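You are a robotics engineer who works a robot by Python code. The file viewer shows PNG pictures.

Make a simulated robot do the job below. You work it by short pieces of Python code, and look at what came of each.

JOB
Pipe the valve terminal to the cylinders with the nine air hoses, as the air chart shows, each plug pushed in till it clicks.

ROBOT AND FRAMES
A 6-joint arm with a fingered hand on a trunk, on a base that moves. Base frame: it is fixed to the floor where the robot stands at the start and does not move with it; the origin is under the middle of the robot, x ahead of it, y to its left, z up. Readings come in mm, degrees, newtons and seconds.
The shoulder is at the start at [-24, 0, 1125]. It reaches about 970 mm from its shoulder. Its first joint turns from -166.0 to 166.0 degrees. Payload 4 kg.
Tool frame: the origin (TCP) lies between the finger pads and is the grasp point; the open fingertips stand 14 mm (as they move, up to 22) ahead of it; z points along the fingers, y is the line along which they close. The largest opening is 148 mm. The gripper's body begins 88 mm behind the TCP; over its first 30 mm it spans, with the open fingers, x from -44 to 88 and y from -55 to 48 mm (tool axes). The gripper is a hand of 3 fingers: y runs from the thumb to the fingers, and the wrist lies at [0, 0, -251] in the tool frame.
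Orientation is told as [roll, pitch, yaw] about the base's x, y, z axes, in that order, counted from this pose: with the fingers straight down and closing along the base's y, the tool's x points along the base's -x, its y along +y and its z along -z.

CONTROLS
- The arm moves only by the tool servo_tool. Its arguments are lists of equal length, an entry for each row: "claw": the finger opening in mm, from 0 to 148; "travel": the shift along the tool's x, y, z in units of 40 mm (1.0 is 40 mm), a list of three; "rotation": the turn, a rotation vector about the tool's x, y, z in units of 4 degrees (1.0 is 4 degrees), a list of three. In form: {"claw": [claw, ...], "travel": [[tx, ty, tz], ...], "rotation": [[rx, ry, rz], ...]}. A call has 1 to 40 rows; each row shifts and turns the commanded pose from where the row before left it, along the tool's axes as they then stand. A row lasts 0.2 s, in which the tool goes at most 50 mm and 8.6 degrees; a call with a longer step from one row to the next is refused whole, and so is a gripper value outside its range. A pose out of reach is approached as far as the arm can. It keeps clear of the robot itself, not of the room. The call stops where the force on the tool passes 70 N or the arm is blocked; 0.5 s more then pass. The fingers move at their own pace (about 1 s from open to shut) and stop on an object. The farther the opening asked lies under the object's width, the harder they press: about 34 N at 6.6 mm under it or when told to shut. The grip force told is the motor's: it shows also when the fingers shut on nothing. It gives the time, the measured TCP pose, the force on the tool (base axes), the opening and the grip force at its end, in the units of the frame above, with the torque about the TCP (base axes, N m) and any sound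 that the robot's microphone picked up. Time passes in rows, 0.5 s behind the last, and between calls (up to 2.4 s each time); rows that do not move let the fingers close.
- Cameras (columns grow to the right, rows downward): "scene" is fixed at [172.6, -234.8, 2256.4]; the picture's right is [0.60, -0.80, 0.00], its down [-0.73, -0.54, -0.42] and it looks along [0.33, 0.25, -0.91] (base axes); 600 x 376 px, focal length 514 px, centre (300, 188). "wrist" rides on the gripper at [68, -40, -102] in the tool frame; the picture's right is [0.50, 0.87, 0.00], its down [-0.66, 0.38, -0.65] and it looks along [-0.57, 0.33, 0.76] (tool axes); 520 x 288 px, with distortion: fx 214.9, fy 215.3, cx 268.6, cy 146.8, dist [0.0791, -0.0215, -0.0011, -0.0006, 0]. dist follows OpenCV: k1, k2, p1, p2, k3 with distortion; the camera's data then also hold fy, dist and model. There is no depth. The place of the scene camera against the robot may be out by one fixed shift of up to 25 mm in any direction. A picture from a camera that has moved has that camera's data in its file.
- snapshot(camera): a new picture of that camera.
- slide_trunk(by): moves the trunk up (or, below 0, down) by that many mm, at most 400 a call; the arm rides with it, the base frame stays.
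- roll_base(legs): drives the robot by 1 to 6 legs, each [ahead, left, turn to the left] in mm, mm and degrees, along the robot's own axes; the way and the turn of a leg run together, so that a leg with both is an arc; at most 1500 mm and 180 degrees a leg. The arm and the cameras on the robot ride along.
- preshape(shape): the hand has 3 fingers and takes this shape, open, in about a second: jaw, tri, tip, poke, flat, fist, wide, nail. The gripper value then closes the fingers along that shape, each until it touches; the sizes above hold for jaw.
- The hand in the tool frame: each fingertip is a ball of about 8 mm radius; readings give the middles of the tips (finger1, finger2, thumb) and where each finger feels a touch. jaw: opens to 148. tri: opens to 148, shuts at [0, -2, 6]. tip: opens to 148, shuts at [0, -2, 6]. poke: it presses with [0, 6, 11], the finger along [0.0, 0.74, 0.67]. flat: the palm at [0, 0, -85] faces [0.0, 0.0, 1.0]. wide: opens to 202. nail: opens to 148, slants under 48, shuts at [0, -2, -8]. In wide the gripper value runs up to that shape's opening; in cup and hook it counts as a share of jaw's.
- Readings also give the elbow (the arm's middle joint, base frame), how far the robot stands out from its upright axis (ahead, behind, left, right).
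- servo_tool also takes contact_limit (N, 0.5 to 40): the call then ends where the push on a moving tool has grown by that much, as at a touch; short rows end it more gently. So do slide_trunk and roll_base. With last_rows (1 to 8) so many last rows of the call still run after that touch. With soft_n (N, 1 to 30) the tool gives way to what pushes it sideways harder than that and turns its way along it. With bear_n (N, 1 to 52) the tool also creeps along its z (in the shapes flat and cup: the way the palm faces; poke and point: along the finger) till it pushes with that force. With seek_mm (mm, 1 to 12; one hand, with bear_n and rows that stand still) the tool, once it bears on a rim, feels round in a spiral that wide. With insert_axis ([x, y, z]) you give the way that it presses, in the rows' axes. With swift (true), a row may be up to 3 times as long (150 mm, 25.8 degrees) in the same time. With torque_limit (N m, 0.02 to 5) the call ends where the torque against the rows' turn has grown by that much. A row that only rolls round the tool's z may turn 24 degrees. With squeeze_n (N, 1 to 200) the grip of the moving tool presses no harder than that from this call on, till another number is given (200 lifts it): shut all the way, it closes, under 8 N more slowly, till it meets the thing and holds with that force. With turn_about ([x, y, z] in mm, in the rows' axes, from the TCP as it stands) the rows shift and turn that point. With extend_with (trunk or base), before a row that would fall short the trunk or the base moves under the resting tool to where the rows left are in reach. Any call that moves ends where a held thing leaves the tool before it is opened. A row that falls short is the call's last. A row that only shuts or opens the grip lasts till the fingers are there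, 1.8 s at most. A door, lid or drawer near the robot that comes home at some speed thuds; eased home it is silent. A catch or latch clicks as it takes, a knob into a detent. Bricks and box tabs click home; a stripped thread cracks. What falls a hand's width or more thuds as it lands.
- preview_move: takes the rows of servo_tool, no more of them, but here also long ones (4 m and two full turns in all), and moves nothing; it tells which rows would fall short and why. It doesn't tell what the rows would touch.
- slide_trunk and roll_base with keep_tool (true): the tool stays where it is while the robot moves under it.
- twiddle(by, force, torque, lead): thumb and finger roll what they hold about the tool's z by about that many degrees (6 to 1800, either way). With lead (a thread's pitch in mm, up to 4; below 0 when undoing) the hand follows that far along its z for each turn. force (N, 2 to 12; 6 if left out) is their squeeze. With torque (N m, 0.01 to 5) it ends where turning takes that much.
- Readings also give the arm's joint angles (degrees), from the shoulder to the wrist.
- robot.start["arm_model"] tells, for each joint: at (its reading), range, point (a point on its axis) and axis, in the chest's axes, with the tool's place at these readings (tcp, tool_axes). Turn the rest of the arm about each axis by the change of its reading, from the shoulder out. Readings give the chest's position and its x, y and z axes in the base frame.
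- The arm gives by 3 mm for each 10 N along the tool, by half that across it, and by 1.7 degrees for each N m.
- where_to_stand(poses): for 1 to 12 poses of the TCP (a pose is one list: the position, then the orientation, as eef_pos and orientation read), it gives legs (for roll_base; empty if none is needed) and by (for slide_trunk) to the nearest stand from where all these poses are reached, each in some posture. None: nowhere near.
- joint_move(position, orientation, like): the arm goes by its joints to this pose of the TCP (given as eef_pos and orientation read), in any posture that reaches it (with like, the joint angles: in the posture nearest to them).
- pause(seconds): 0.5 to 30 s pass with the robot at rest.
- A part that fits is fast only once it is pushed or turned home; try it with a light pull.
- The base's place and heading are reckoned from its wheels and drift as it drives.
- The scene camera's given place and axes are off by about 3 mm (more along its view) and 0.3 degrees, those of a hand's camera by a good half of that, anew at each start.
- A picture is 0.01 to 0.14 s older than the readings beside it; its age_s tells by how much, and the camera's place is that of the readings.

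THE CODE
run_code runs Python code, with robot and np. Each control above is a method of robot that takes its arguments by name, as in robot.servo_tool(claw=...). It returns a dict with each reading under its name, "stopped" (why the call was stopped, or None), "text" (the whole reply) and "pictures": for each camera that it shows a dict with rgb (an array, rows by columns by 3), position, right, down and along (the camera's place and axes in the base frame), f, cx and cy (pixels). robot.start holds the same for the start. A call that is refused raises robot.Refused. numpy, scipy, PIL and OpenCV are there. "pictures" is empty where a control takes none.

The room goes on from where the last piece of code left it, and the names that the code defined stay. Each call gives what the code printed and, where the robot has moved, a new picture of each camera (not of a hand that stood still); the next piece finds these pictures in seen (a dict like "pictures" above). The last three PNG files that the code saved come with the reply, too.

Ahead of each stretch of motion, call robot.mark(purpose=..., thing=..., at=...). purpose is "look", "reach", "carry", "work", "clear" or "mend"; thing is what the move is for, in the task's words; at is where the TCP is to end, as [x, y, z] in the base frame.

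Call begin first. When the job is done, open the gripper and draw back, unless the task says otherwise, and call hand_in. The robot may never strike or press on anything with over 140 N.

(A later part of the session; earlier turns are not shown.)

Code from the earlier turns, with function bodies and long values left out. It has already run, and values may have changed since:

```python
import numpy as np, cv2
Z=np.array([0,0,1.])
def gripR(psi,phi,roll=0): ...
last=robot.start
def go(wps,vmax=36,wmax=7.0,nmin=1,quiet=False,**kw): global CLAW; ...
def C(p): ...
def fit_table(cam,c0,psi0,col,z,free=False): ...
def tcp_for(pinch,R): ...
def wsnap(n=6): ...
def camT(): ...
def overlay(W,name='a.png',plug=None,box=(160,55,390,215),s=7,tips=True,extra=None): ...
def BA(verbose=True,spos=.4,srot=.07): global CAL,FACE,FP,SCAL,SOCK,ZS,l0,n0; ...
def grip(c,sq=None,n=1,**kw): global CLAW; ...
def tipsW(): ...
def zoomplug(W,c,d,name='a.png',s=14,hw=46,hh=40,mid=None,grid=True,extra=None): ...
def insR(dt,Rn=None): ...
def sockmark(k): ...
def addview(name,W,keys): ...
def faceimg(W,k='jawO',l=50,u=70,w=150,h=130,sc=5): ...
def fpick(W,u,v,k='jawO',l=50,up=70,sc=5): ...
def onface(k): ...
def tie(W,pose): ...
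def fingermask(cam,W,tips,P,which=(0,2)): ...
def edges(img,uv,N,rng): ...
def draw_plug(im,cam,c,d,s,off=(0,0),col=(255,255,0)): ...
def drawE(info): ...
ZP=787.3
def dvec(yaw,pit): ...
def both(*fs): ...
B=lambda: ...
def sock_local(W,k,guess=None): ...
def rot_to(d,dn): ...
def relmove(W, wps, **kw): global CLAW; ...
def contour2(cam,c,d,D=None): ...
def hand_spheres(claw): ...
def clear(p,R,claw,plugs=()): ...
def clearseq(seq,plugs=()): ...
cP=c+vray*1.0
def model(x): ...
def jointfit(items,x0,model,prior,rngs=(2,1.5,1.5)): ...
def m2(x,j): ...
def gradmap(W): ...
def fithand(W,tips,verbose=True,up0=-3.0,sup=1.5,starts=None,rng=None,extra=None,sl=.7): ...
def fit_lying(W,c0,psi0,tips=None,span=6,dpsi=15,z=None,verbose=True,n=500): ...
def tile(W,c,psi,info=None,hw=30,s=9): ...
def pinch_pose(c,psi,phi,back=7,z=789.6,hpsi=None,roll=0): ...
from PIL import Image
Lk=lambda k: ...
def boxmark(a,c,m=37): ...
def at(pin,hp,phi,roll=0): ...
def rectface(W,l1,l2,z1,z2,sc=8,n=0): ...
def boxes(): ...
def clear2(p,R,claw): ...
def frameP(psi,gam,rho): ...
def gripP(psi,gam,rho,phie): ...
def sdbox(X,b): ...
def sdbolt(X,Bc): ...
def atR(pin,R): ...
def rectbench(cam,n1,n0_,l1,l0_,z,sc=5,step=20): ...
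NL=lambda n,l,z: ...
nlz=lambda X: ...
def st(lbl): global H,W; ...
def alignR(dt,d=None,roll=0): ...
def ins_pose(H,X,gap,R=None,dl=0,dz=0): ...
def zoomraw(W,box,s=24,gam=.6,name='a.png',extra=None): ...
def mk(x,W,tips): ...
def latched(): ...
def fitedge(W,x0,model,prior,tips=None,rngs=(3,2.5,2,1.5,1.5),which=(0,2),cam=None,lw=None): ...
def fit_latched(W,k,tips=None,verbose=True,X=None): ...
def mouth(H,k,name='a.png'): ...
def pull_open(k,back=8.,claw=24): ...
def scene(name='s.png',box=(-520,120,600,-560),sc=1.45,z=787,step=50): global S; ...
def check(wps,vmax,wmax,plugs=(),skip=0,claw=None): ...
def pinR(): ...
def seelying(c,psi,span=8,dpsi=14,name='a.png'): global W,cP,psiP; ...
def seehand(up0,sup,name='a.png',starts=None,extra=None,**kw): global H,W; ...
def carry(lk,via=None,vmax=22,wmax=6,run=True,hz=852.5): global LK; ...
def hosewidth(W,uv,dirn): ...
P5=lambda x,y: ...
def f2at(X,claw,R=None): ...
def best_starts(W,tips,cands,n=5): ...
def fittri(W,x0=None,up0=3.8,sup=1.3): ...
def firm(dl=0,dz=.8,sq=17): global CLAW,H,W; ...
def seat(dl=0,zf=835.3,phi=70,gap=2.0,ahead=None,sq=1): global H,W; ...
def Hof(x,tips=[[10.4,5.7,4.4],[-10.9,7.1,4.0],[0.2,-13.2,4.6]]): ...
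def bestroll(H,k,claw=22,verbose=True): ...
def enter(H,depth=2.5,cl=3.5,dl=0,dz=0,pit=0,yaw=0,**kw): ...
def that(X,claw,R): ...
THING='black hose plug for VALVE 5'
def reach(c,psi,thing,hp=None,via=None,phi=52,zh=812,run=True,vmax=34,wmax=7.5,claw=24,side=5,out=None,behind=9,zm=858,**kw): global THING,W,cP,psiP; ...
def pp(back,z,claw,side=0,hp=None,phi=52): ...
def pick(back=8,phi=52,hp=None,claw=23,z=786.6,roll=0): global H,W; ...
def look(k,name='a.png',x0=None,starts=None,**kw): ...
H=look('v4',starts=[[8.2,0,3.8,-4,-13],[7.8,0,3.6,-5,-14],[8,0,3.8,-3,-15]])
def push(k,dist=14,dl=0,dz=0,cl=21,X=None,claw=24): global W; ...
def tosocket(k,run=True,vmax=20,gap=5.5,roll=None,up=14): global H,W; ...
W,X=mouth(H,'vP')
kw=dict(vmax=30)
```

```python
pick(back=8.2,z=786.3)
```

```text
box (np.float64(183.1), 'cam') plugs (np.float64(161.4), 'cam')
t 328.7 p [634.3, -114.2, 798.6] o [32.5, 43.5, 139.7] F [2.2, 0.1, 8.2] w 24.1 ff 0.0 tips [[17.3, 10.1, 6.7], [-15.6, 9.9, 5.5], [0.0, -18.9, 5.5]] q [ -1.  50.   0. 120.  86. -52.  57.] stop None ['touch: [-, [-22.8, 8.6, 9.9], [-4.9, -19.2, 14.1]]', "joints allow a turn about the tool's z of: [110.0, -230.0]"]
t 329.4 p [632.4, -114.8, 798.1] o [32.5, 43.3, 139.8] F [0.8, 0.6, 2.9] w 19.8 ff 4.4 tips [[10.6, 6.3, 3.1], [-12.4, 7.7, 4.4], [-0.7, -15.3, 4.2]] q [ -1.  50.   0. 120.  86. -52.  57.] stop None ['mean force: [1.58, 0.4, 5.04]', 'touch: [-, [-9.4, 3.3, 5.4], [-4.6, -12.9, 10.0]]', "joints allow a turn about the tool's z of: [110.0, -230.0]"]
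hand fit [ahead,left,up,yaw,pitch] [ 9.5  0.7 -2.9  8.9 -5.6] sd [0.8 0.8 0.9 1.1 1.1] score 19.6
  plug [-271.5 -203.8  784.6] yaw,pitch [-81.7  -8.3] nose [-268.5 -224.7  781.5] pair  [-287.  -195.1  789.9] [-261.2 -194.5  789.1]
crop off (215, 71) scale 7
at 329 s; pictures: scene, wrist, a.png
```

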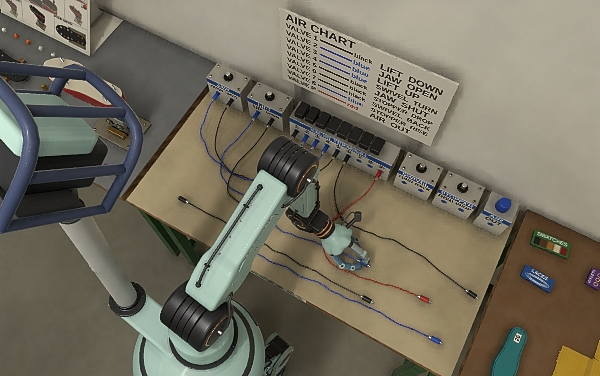

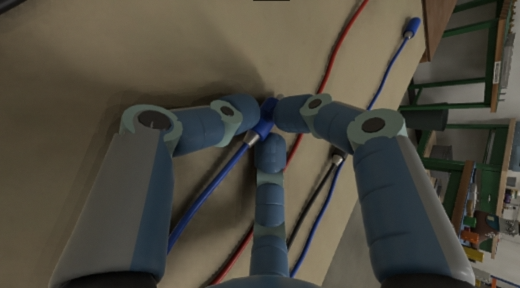

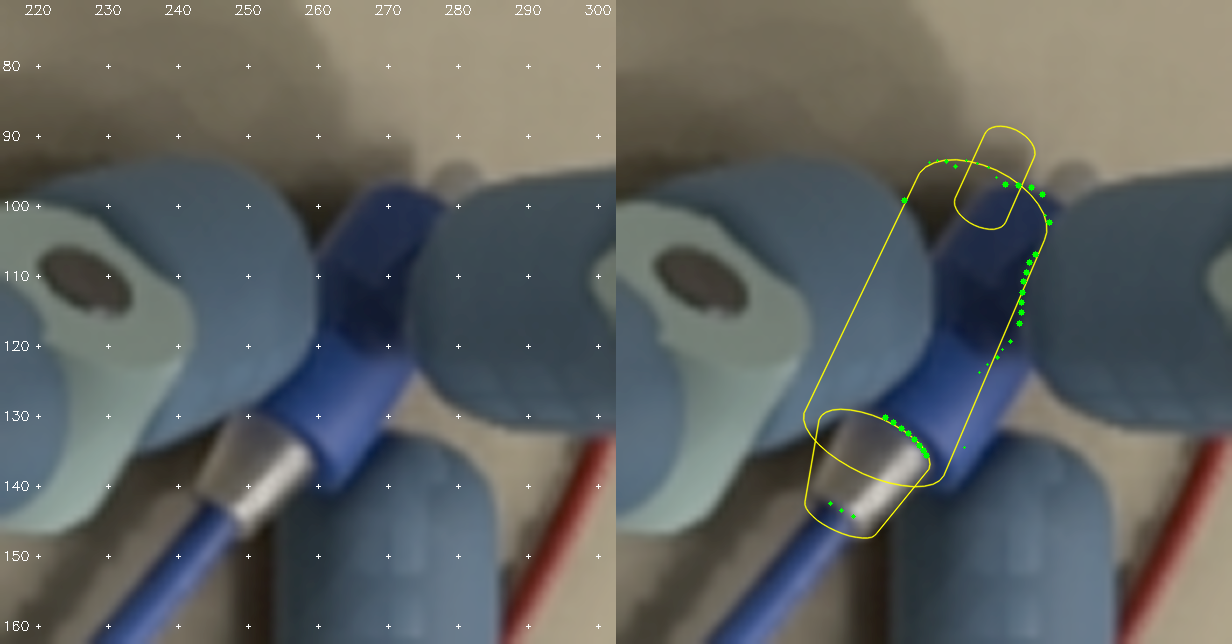

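```python
ST0=[np.array(s,float) for s in ([8,0,-2,0,2],[7,0,-2,0,2],[9,0,-2.5,0,3],[8,0,-2,3,3],[8,0,-2,-4,2])]
def pick(back=8.2,phi=52,hp=None,claw=23,z=786.3,roll=0):
    global W,H
    P,Rg=pinch_pose(cP,psiP,phi,back=back,z=z,hpsi=hp,roll=roll)
    c=clear(P+Z*2,Rg,claw,latched()); print('box',c['box'],'plugs',min(v for k,v in c.items() if k[0]=='p'))
    robot.mark(purpose='reach',thing=THING,at=[float(x) for x in P])
    relmove(W,[(P+Z*14,Rg,claw),(P,Rg,claw)],vmax=8,wmax=4)
    grip(14,4)
    seehand(-2.4,1.2,starts=ST0)
def carry(lk,via,vmax=22,wmax=6,run=True,hz=853.):
    global LK
    LK=lk; pin,R=pinR(); b=np.array([-35.5,Lk(lk)-.5,hz])
    wps=[atR(pin+Z*11,R)]+via+[atR(NL(*b),gripR(8,62))]
    ok=check(wps,vmax,wmax,latched(),claw=13)
    if not(ok and run): return ok
    robot.mark(purpose='carry',thing=THING,at=[float(x) for x in wps[-1][0]])
    x=H['x'].copy(); go(wps,vmax=vmax,wmax=wmax)
    if not last['stopped']: seehand(-3,1.2,extra=sockmark(lk),starts=[x,x+[.5,0,-.5,1,3],x+[1,0,-1,2,5]]+ST0[:3])
    return True
seehand(-2.4,1.2,starts=ST0,name='b.png')
carry('vP',via=[atR(NL(-240,-195,824),gripR(-68,53)),atR(NL(-150,-172,850),gripR(-36,56)),atR(NL(-66,-134,860),gripR(-3,60))],vmax=19); scene()
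```

```text
hand fit [ahead,left,up,yaw,pitch] [7.6 0.4 0.3 3.3 0.3] sd [0.8 0.8 1.  1.4 1.4] score 20.0
  plug [-272.8 -202.6  788.7] yaw,pitch [-87.4  -2.6] nose [-271.9 -223.8  787.7] pair  [-287.  -195.1  789.9] [-261.2 -194.5  789.1]
crop off (220, 74) scale 7
path rows 18 ikerr 0.0 j5max -52 dq 8 q end [ 15.  47. 114. -27. -52.  68.] box (16.3, 'f10', 17) table (9.6, 'f20', 0) plugs (12.1, 'f20', 17) OK
t 333.5 p [858.0, -9.3, 859.0] o [43.0, 49.8, -121.3] F [1.1, -0.2, -0.4] w 15.0 ff 2.8 tips [[8.3, 5.9, 4.0], [-13.4, 7.6, 5.6], [0.4, -13.8, 4.4]] q [ 15.  48.   0. 113. -27. -52.  68.] stop None ['touch: [-, [-10.2, 2.7, 6.6], [-3.9, -9.5, 7.0]]', "joints allow a turn about the tool's z of: [100.0, -240.0]"]
  err [ 0.3 -0.  -2.7] [ 0.   0.2 -0. ] rows 18
hand fit [ahead,left,up,yaw,pitch] [ 9.  -0.2 -2.2  2.1  2.9] sd [0.5 0.6 0.8 0.9 0.9] score 23.2
  plug [ -26.5 -120.7  849.8] yaw,pitch [2.7 9.7] nose [  -5.5 -119.7  853.4] pair  [ -35.4 -134.   849.5] [ -36.1 -108.6  851.2]
crop off (220, 73) scale 7
at 333 s; pictures: scene, wrist, b.png, a.png, s.png
```

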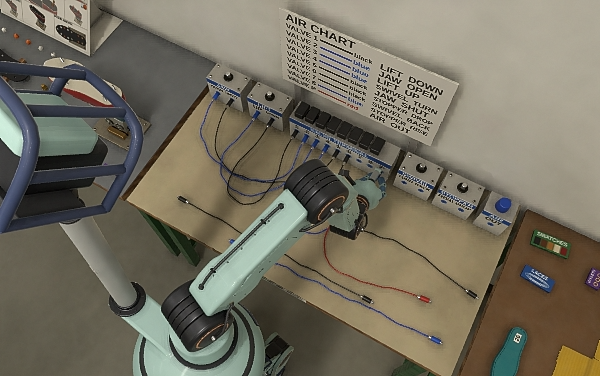

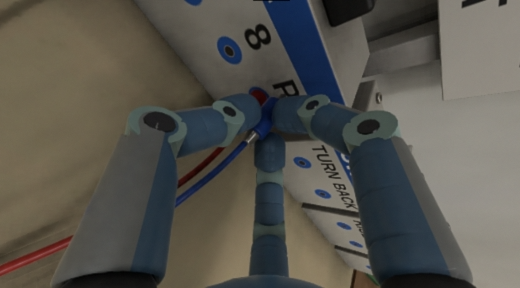

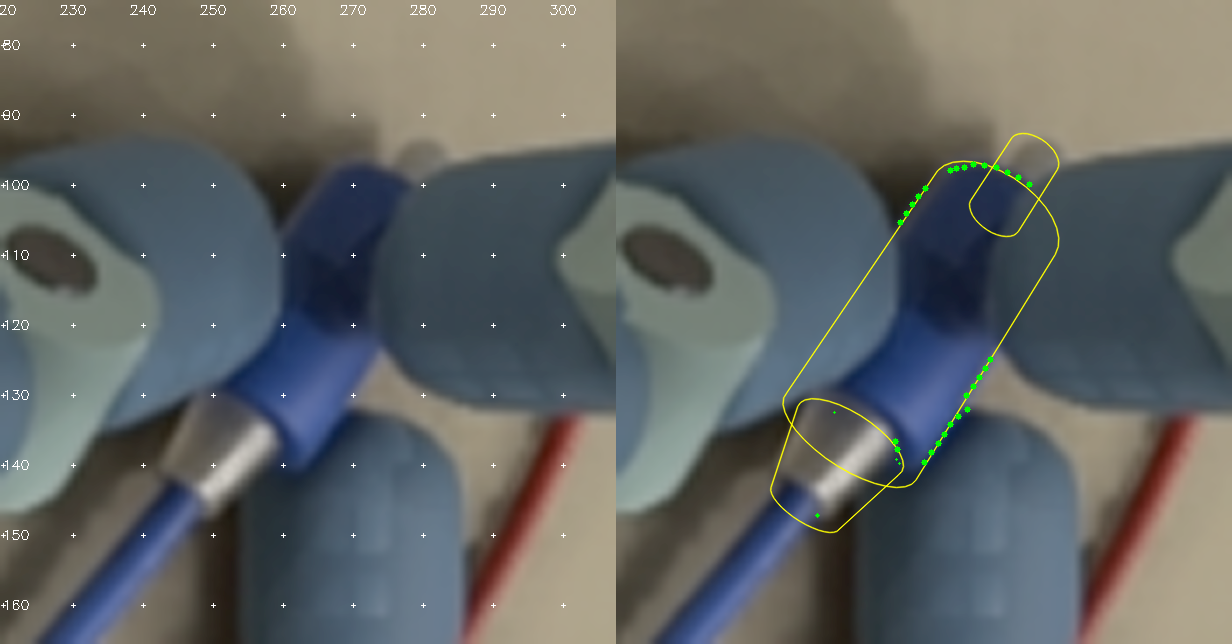

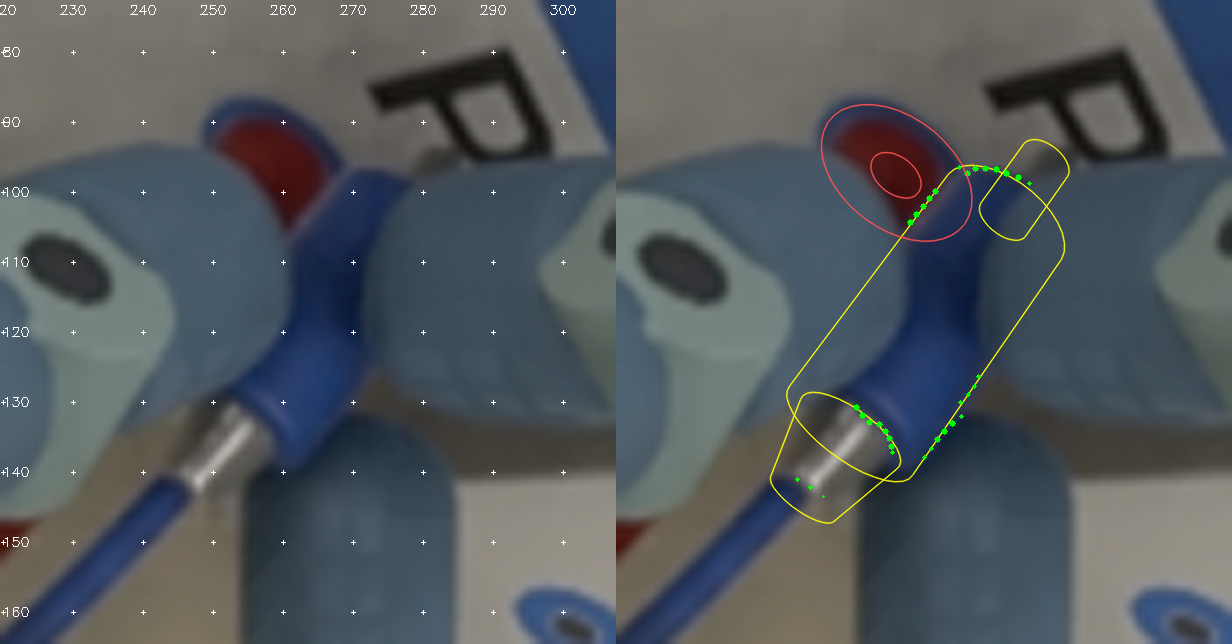

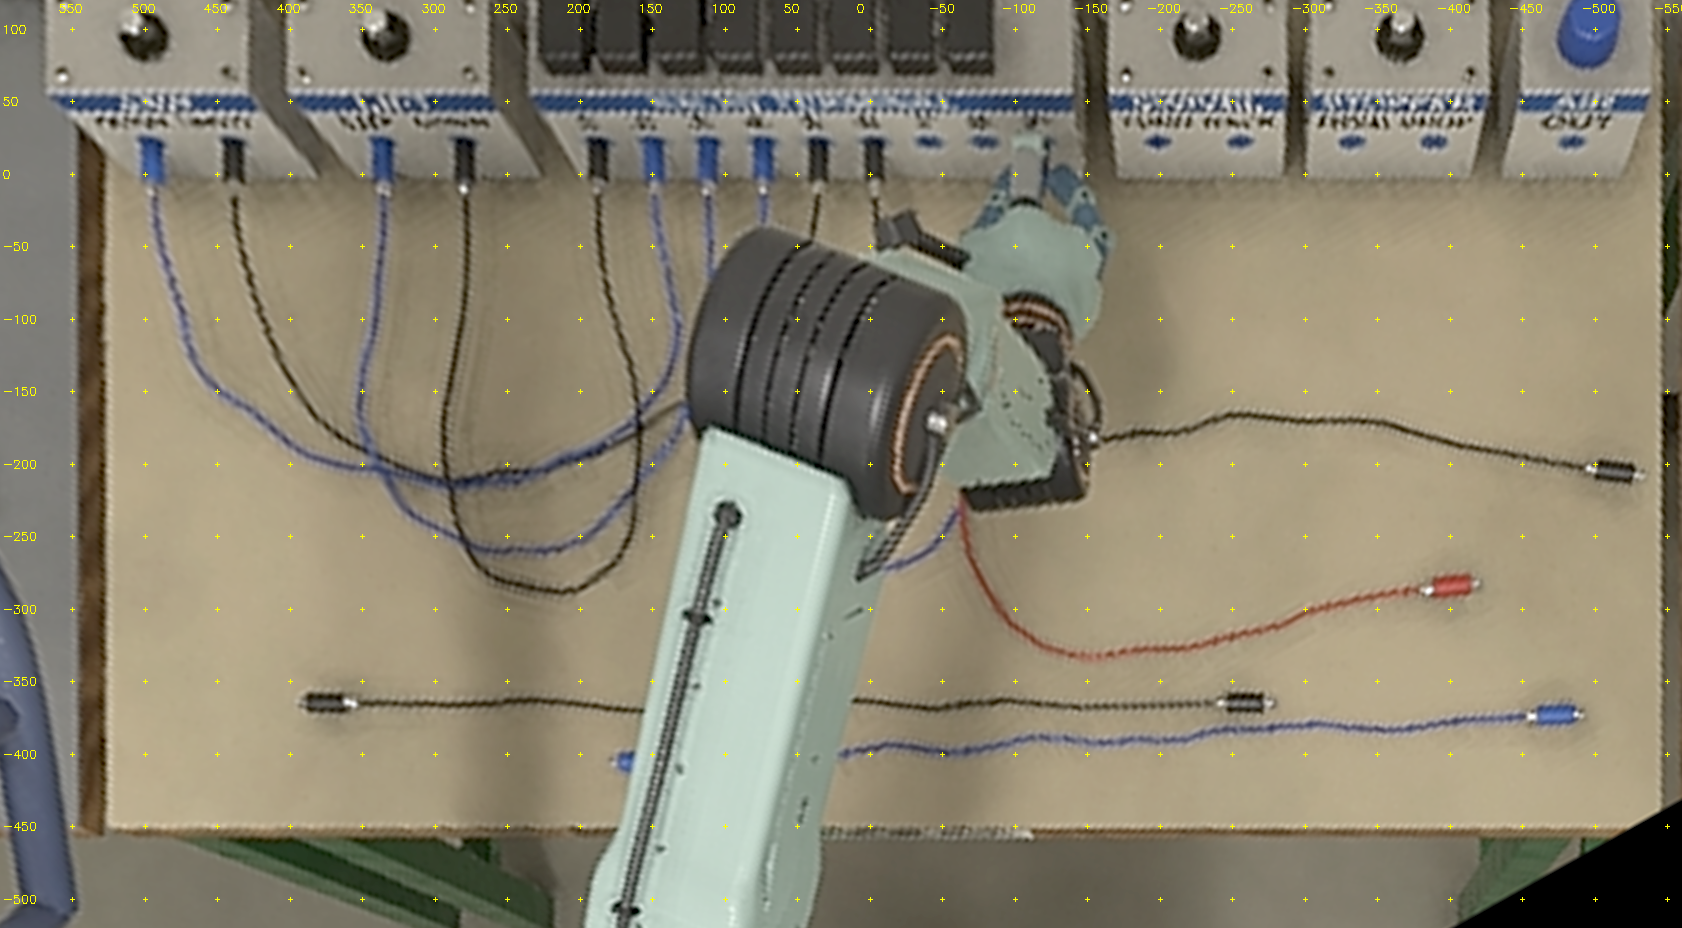

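```python
for k in ('swT','swB'):
    X,n,inf=sock_local(W,k); print(k,(X-SOCK[k])@B(),n)
pz=seat(dl=0.2,ahead=8.3,zf=835.6)
for k in ('swT','swB'):
    X,n,inf=sock_local(W,k); print(k,(X-SOCK[k])@B(),n)
```

```text
swT [ 2.6 -2.8 -2.6] 43
swB [ 3.2 -5.4 -3.1] 38
t 335.2 p [860.6, -9.1, 844.8] o [53.8, 54.4, -114.0] F [0.1, -1.1, 1.8] w 15.8 ff 0.7 tips [[13.1, 7.0, 6.6], [-13.5, 7.6, 5.9], [0.8, -15.6, 4.8]] q [ 14.  54.   0. 112. -23. -65.  64.] stop None ['touch: [[7.7, 5.7, 9.5], [-8.4, 3.8, 4.3], -]', "joints allow a turn about the tool's z of: [100.0, -230.0]"]
hand fit [ahead,left,up,yaw,pitch] [ 7.2  0.6  7.3 -2.1 -5.5] sd [1.  0.7 1.  0.8 0.8] score 34.0
  plug [ -25.4 -120.   843.9] yaw,pitch [-2.9  9.4] nose [  -4.4 -121.1  847.3] pair  [ -31.5 -134.3  835.4] [ -31.9 -107.   836.5]
crop off (227, 72) scale 7
pair height 835.9
swT [ 1.3 -2.3 -1.5] 48
swB [ 3.  -6.2 -2.7] 42
at 335 s; pictures: scene, wrist, a.png
```

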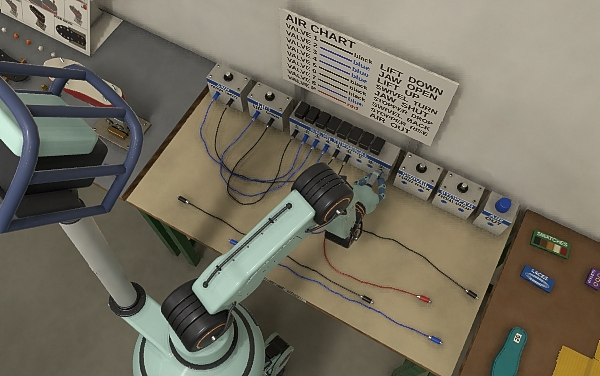

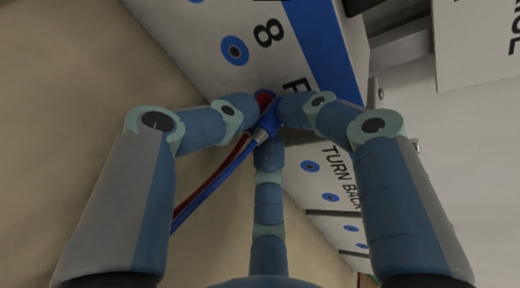

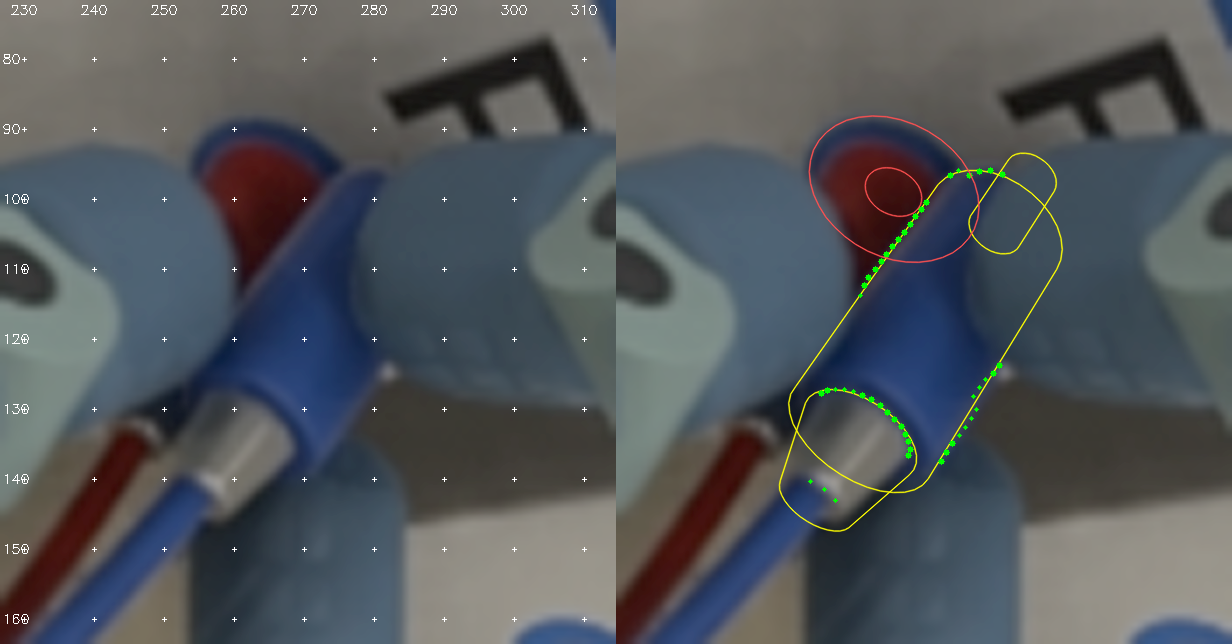

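```python
RAYS={}
def addray(W,k):
    X,n,inf=sock_local(W,k); o=C(W)['position']; v=(X-o)/np.linalg.norm(X-o)
    if n>=18: RAYS.setdefault(k,[]).append((o,v))
    return X,n
def tri(k):
    A=np.zeros((3,3)); b=np.zeros(3)
    for o,v in RAYS[k]:
        M=np.eye(3)-np.outer(v,v); A+=M; b+=M@o
    return np.linalg.solve(A+np.eye(3)*1e-3,b+1e-3*SOCK[k])
firm(dz=.8)
for k in ('swT','swB','stR','stD'): X,n=addray(W,k); print(k,(X-SOCK[k])@B(),n)
tosocket('swT',run=False,vmax=15)
```

```text
t 336.1 p [860.3, -9.0, 845.3] o [53.6, 54.3, -114.2] F [-0.3, 0.0, 0.2] w 14.5 ff 12.1 tips [[11.3, 6.5, 6.0], [-10.5, 6.5, 5.9], [0.4, -13.4, 4.5]] q [ 14.  54.   0. 112. -23. -65.  64.] stop None ['touch: [[6.0, 4.2, 6.3], [-7.2, 3.4, 4.2], [-1.4, -8.5, 3.2]]', "joints allow a turn about the tool's z of: [100.0, -230.0]"]
hand fit [ahead,left,up,yaw,pitch] [  6.8  -0.3   5.   -3.2 -13.9] sd [0.8 0.5 0.6 0.6 0.6] score 27.6
crop off (226, 73) scale 7
swT [ 1.3 -2.7 -1.3] 48
swB [ 2.7 -6.2 -2.3] 42
stR [  3.8 -10.6  -3.1] 36
stD [-0.2 -0.2  0.7] 11
roll 0 plug room 39.7 table 31.5 box 1.5
path rows 9 ikerr 0.0 j5max -61 dq 4 q end [ 26.  58. 101. -44. -62.  72.] box (17.2, 'f10', 7) table (32.7, 'th3', 7) plugs (5.3, 'th0', 0) OK
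at 336 s; pictures: scene, wrist, b.png
```

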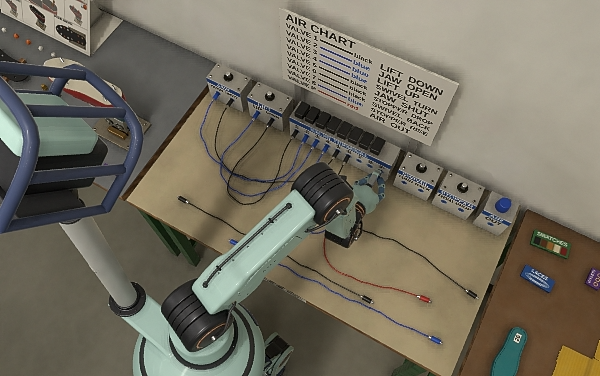

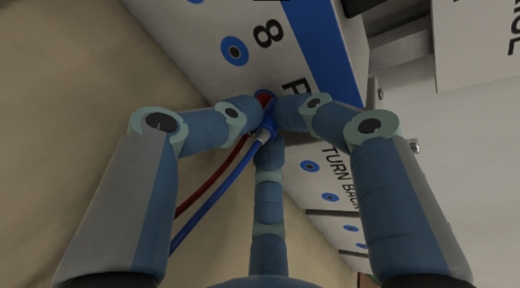

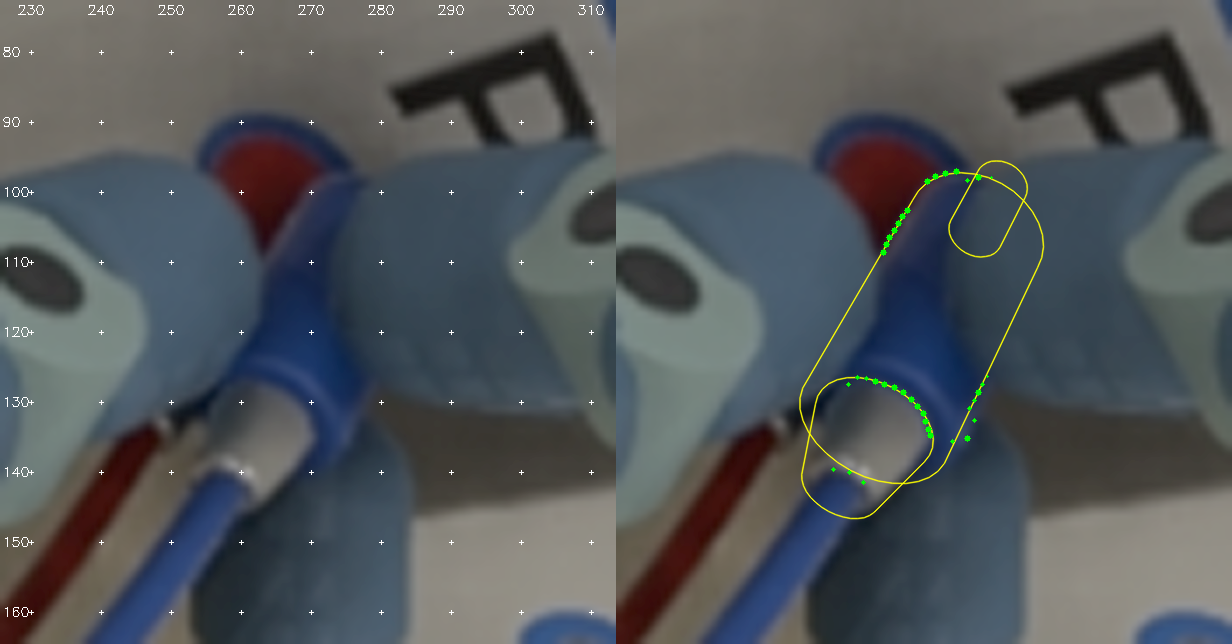

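```python
tosocket('swT',vmax=15)
for k in ('swT','swB','stR','stD'):
    X,n=addray(W,k); print(k,(X-SOCK[k])@B(),n,'tri',(tri(k)-SOCK[k])@B() if k in RAYS else None)
```

```text
roll 0 plug room 39.7 table 31.5 box 1.5
path rows 9 ikerr 0.0 j5max -61 dq 4 q end [ 26.  58. 101. -44. -62.  72.] box (17.2, 'f10', 7) table (32.7, 'th3', 7) plugs (5.3, 'th0', 0) OK
t 338.4 p [869.5, -88.0, 832.9] o [53.7, 54.5, -107.8] F [0.8, 0.1, -0.2] w 14.6 ff 12.3 tips [[11.3, 6.5, 6.0], [-11.7, 7.4, 4.7], [0.4, -13.4, 4.5]] q [ 26.  59.   0. 101. -43. -62.  72.] stop None ['touch: [[6.0, 3.4, 6.8], [-7.1, 3.9, 4.1], [-1.7, -8.1, 2.8]]', "joints allow a turn about the tool's z of: [100.0, -240.0]"]
  err [0.7 0.2 0.3] [ 0.2 -0.3  0.1] rows 9
hand fit [ahead,left,up,yaw,pitch] [  7.2   0.1   5.2  -5.2 -14.5] sd [0.7 0.4 0.5 0.6 0.6] score 28.5
crop off (236, 70) scale 9
socket local off [ 0.  -0.1 -0.4] 22 | nose - socket [-4.5  0.2  0.6] yaw,pitch [0.5 0.3]
swT [ 0.  -0.1 -0.4] 22 tri [-1.3  0.5  0.5]
swB [ 1.6 -1.4 -1.4] 48 tri [-1.9  1.8  0.9]
stR [ 2.9 -3.8 -2.3] 45 tri [-2.5  4.3  1.2]
stD [ 5.2 -8.9 -3.7] 41 tri [ 0.3  0.5 -0.9]
at 338 s; pictures: scene, wrist, a.png
```

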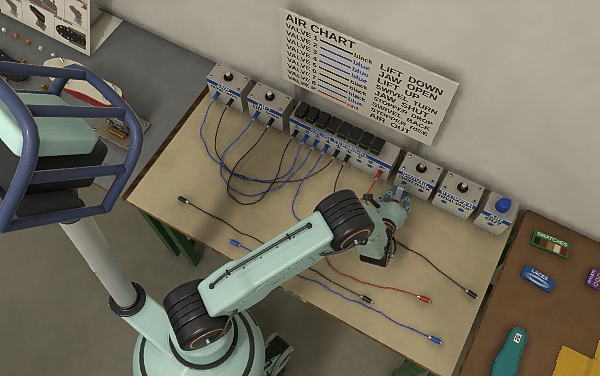

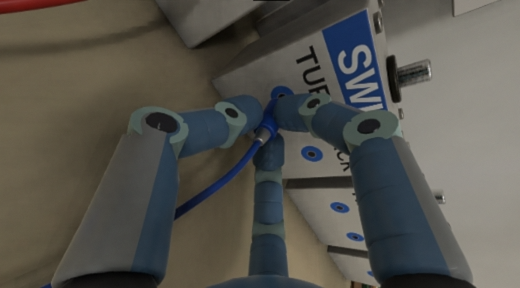

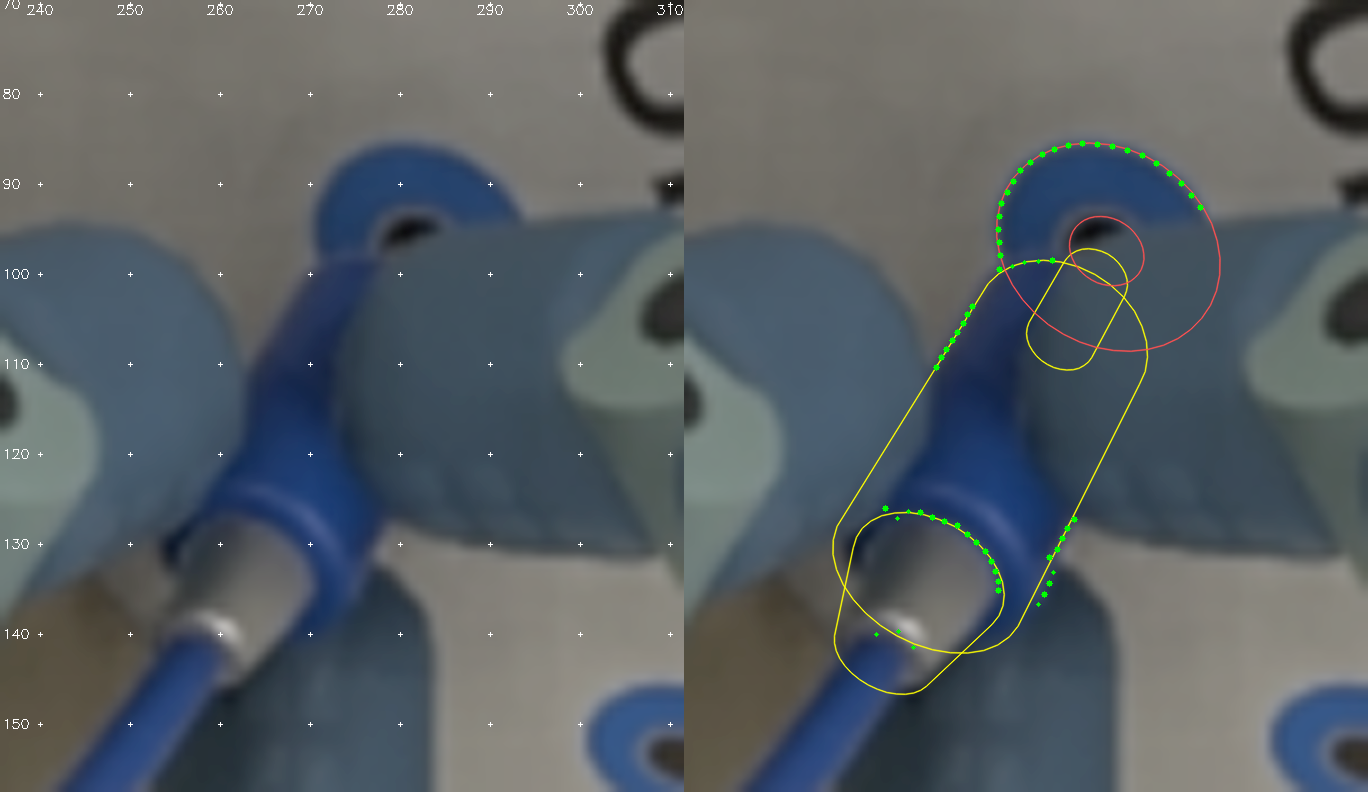

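```python
enter(H); W,X=mouth(H,'swT')
```

```text
t 339.8 p [874.4, -86.0, 832.3] o [52.6, 54.3, -109.3] F [-1.8, -0.5, 0.8] w 14.6 ff 16.8 tips [[10.0, 6.0, 3.9], [-12.4, 6.1, 4.6], [0.3, -11.6, 3.9]] q [ 25.  58.   0. 101. -43. -61.  73.] stop None ['touch: [[5.7, 5.5, 7.2], [-6.1, 3.8, 3.7], [-1.1, -7.1, 2.5]]', "joints allow a turn about the tool's z of: [100.0, -240.0]"]
nose-socket (grip assumed unchanged) [-0.2  0.7 -0.3] 20
at 340 s; pictures: scene, wrist, a.png
```

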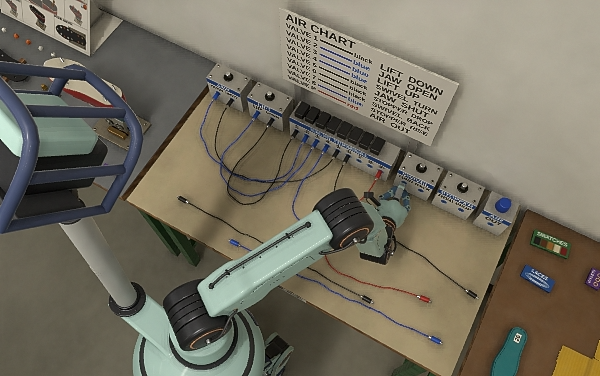

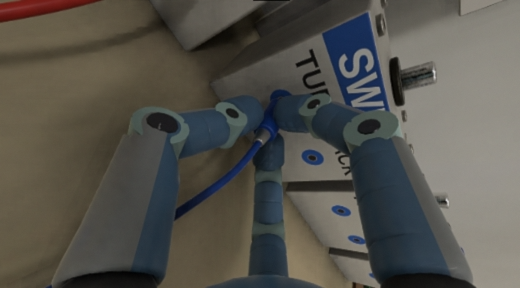

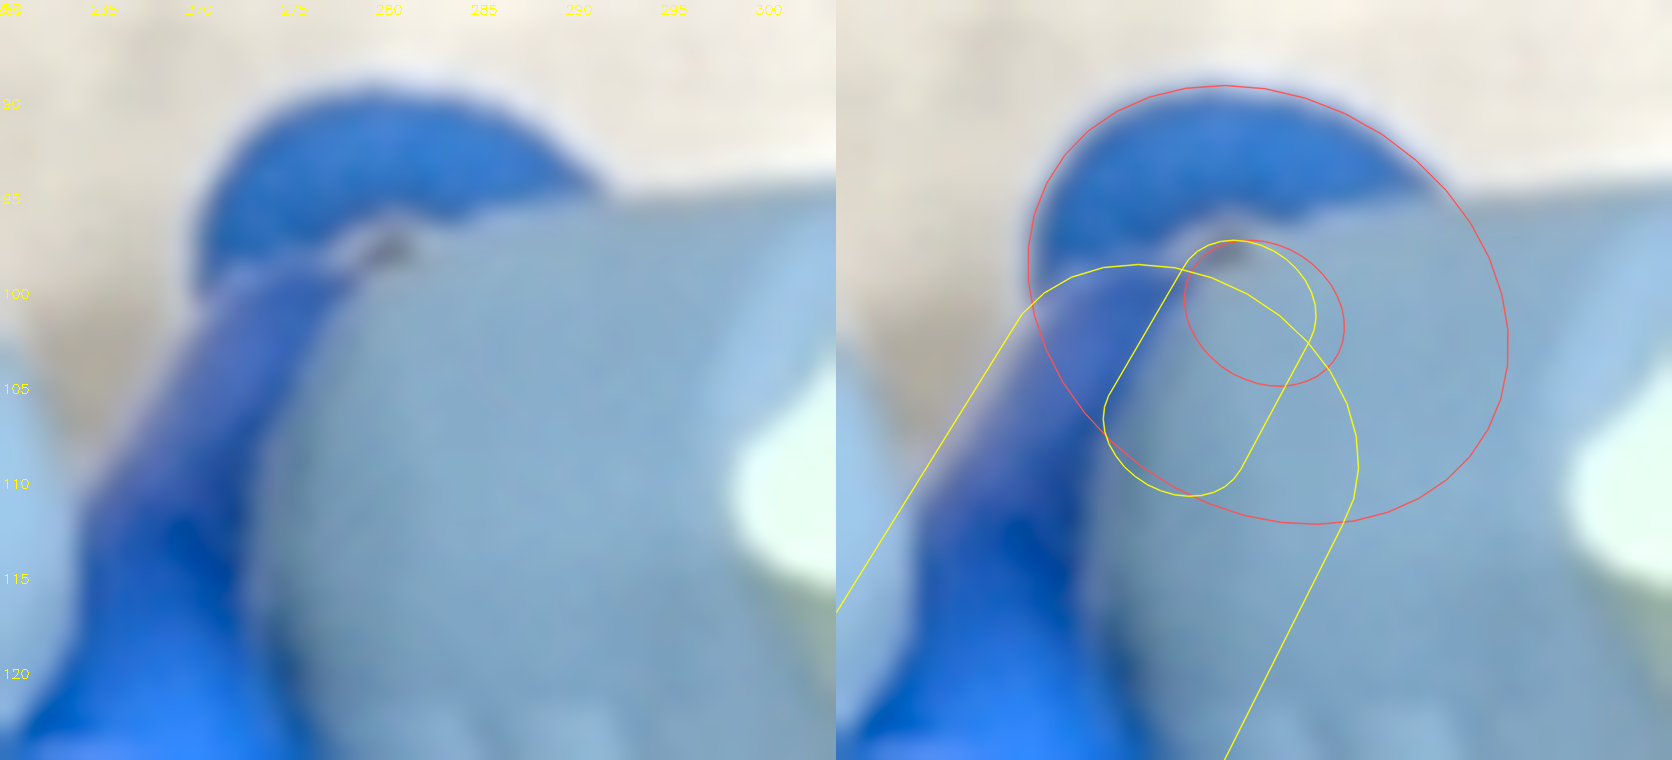

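```python
if push('swT',X=X,dist=13.3,cl=19,dl=-.3,dz=.2): scene()
```

```text
t 341.3 p [884.0, -85.9, 832.9] o [52.6, 54.3, -109.3] F [-14.2, -2.1, 2.9] w 16.3 ff 17.4 tips [[10.0, 6.0, 3.9], [-12.5, 5.5, 3.7], [0.3, -11.6, 3.9]] q [ 25.  59.   0.  99. -43. -59.  74.] stop None ['touch: [[5.8, 5.5, 8.1], [-8.1, 2.5, 4.1], [-1.3, -7.1, 3.2]]', "joints allow a turn about the tool's z of: [90.0, -240.0]", 'heard: snap']
advanced [ 9.5 -1.1  0.6] snap True
t 342.8 p [881.4, -86.3, 830.9] o [53.2, 54.4, -109.0] F [5.2, 0.9, 1.4] w 15.4 ff 17.3 tips [[10.0, 6.2, 4.4], [-11.4, 7.8, 4.3], [0.3, -11.6, 3.9]] q [ 25.  59.   0. 100. -42. -60.  73.] stop None ['touch: [[6.1, 4.6, 7.1], [-7.0, 5.1, 3.7], [-0.6, -7.2, 2.7]]', "joints allow a turn about the tool's z of: [100.0, -240.0]"]
pull 5.3 N, moved -2.6
t 344.3 p [881.3, -86.3, 830.9] o [53.0, 54.3, -109.2] F [-0.1, 0.3, 0.0] w 22.5 ff 0.1 tips [[16.6, 9.2, 5.9], [-16.0, 9.0, 6.1], [0.4, -17.8, 6.6]] q [ 25.  59.   0. 100. -42. -60.  73.] stop None ['mean force: [0.35, 0.09, 0.7]', "joints allow a turn about the tool's z of: [100.0, -240.0]"]
at 344 s; pictures: scene, wrist, s.png
```

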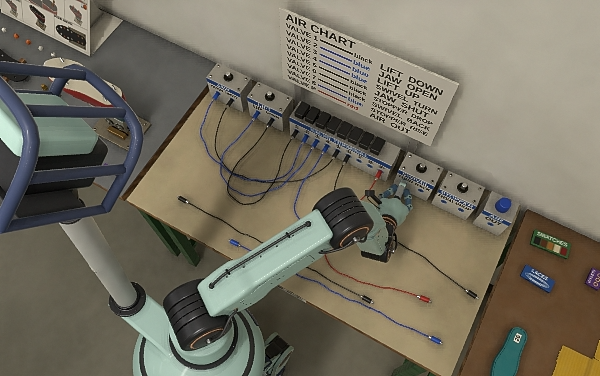

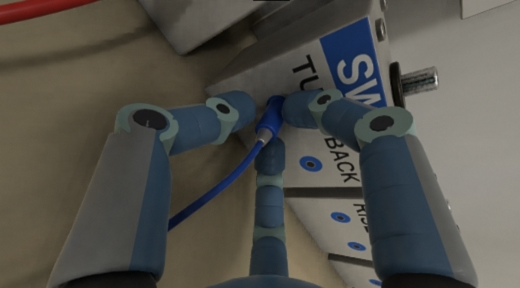

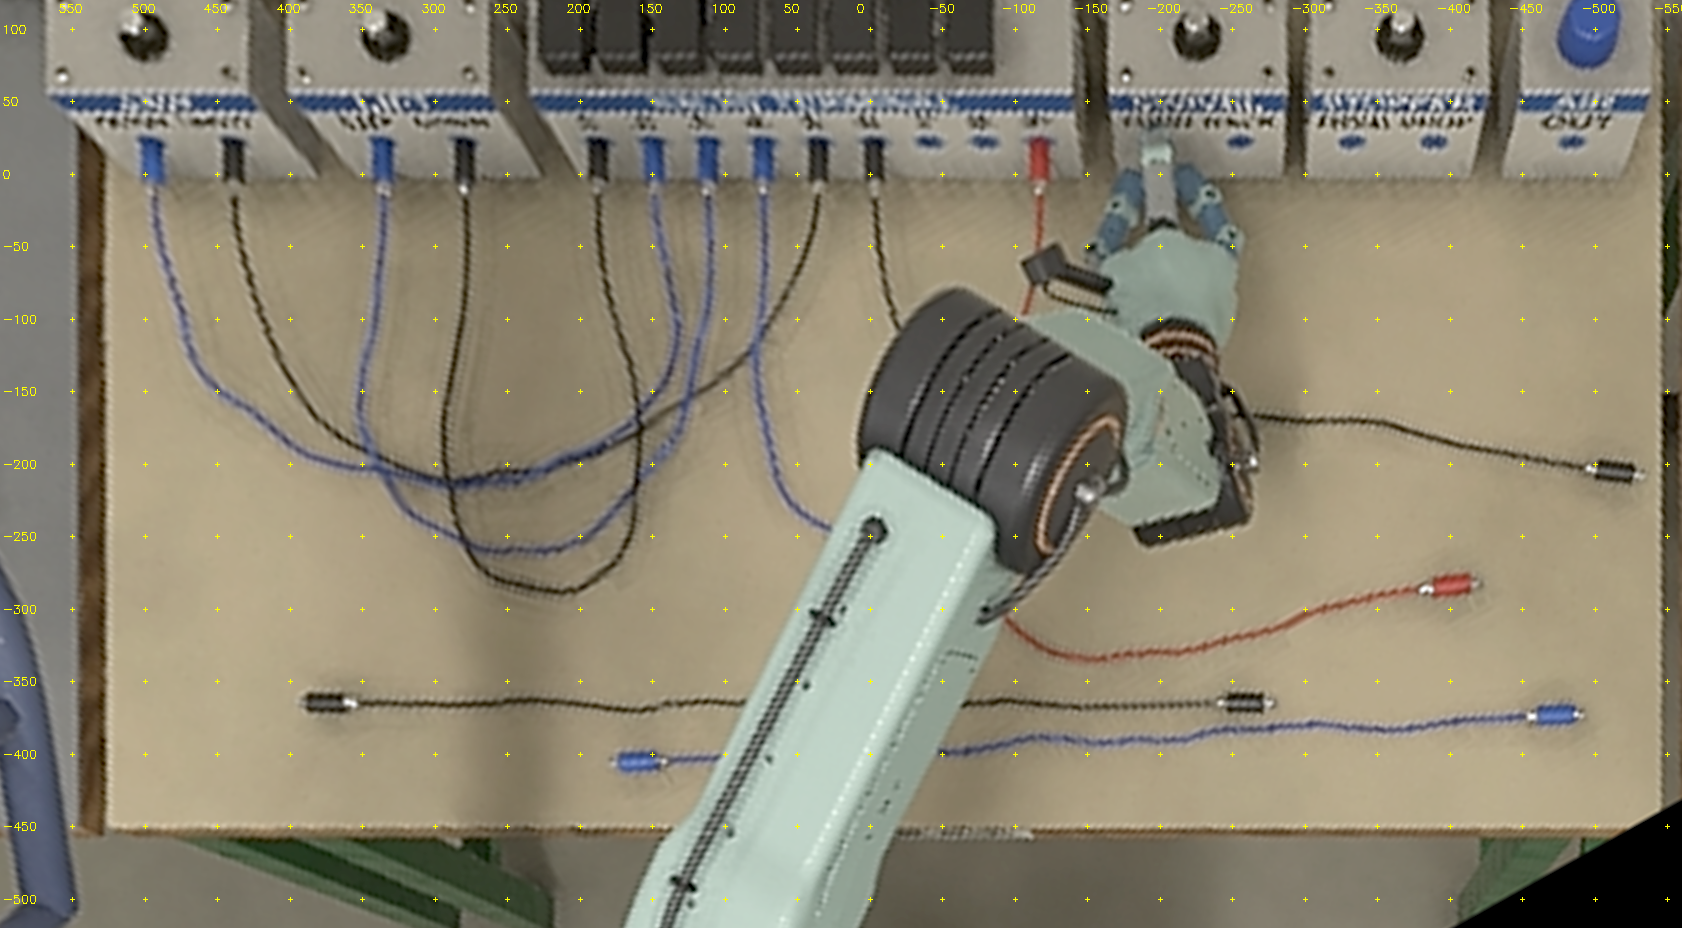

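```python
for k in ('swB','stR','stD'): addray(wsnap(8),k)
kw=dict(vmax=32,behind=24,side=7,claw=22)
if reach(NL(-365,-258,ZP),-82.5,'black hose plug for SWIVEL BACK',run=False,**kw):
    reach(NL(-365,-258,ZP),-82.5,'black hose plug for SWIVEL BACK',**kw)
    Image.fromarray(rectbench(C(W),-320,-420,-170,-330,782.6,8,10)).save('b.png')
```

```text
path rows 16 ikerr 0.0 j5max -53 dq 10 q end [  8.  45. 135.  69. -53.  70.] box (25.3, 'f10', 0) table (20.5, 'th0', 14) plugs (12.3, 'th0', 0) OK
path rows 16 ikerr 0.0 j5max -53 dq 10 q end [  8.  45. 135.  69. -53.  70.] box (25.3, 'f10', 0) table (20.5, 'th0', 14) plugs (12.3, 'th0', 0) OK
t 348.0 p [553.3, -164.2, 820.3] o [32.7, 43.1, 140.8] F [0.8, 1.3, 0.4] w 22.8 ff 0.0 tips [[17.1, 10.4, 6.2], [-16.0, 9.0, 6.1], [-0.1, -19.1, 6.0]] q [  8.  45.   0. 135.  68. -54.  70.] stop None ["joints allow a turn about the tool's z of: [100.0, -240.0]"]
  err [-1.4 -0.9 -0.5] [-0.1 -0.   0.1] rows 16
lying [ 544.8 -189.1  -84.4] sd [0.1 0.2 0.9] score 26.6 from face 370.7
nlz [-370.7 -258.3  787.3] diff to guess [-5.7 -0.3  0. ] -1.9
at 348 s; pictures: scene, wrist, a.png, b.png
```

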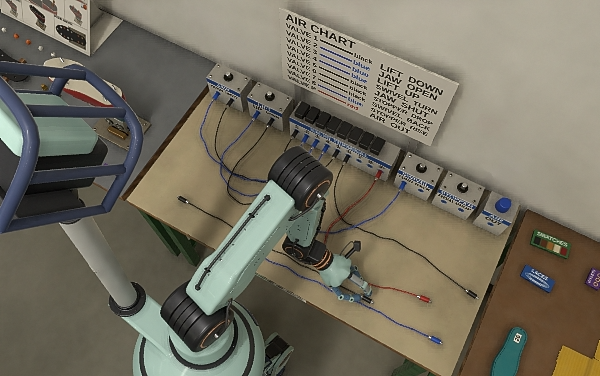

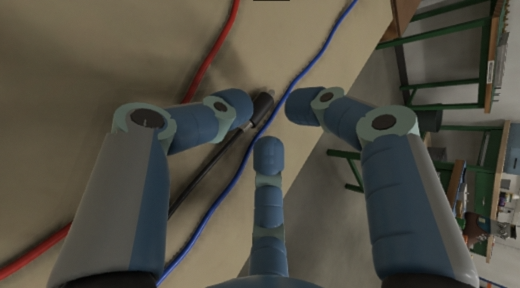

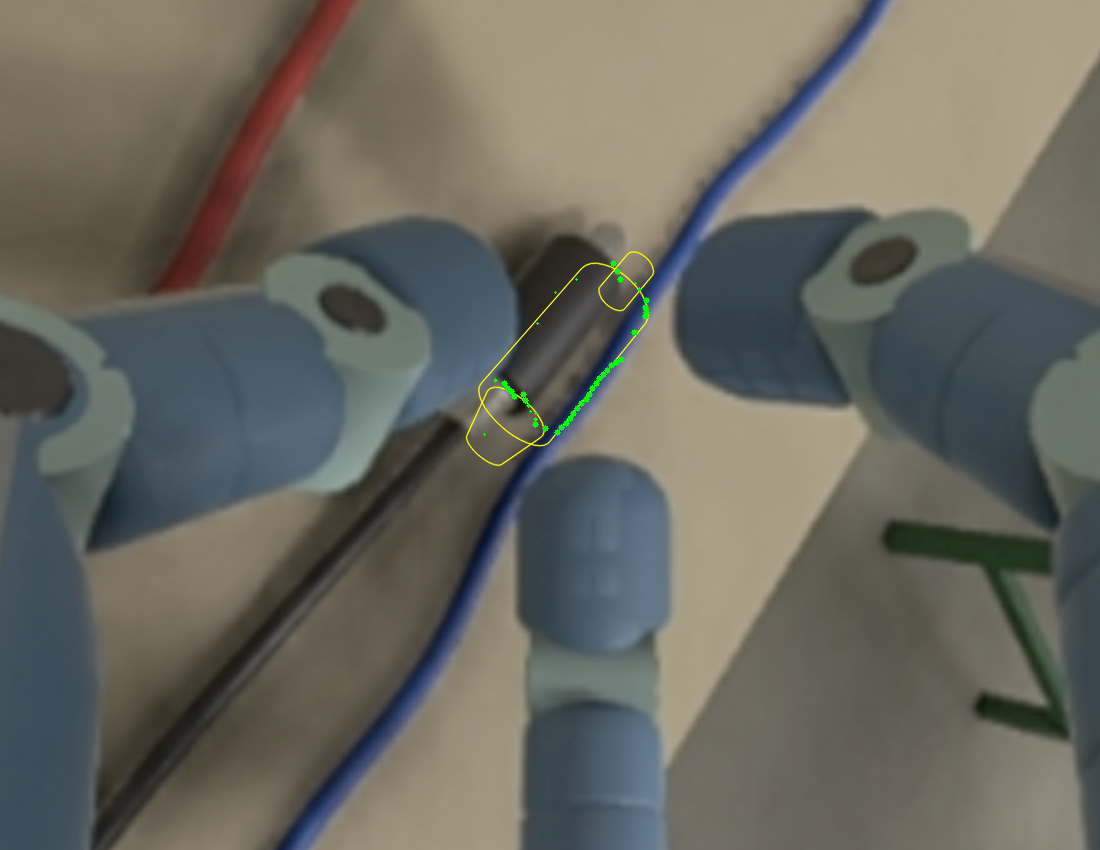

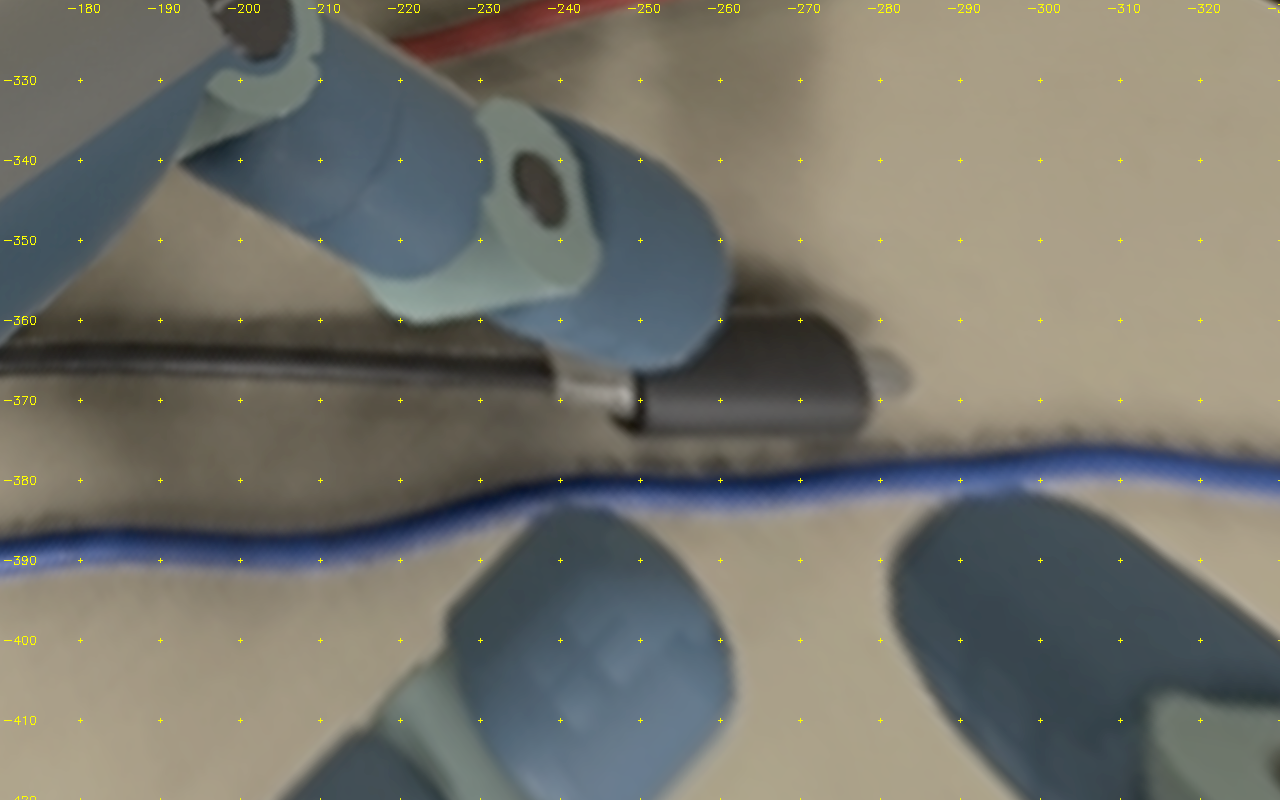

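```python
seelying(NL(-363.5,-258.5,ZP),-82.5,span=2,dpsi=5); print(nlz(tipsW()))
```

```text
lying [ 551.1 -186.7  -83.8] sd [0.1 0.1 0.5] score 42.5 from face 364.1
nlz [-364.1 -256.8  787.3] diff to guess [-0.6  1.7  0. ] -1.3
[[-359.4 -251.9  832.3]
 [-374.8 -233.8  809.2]
 [-342.5 -233.5  809. ]]
at 348 s; pictures: a.png
```

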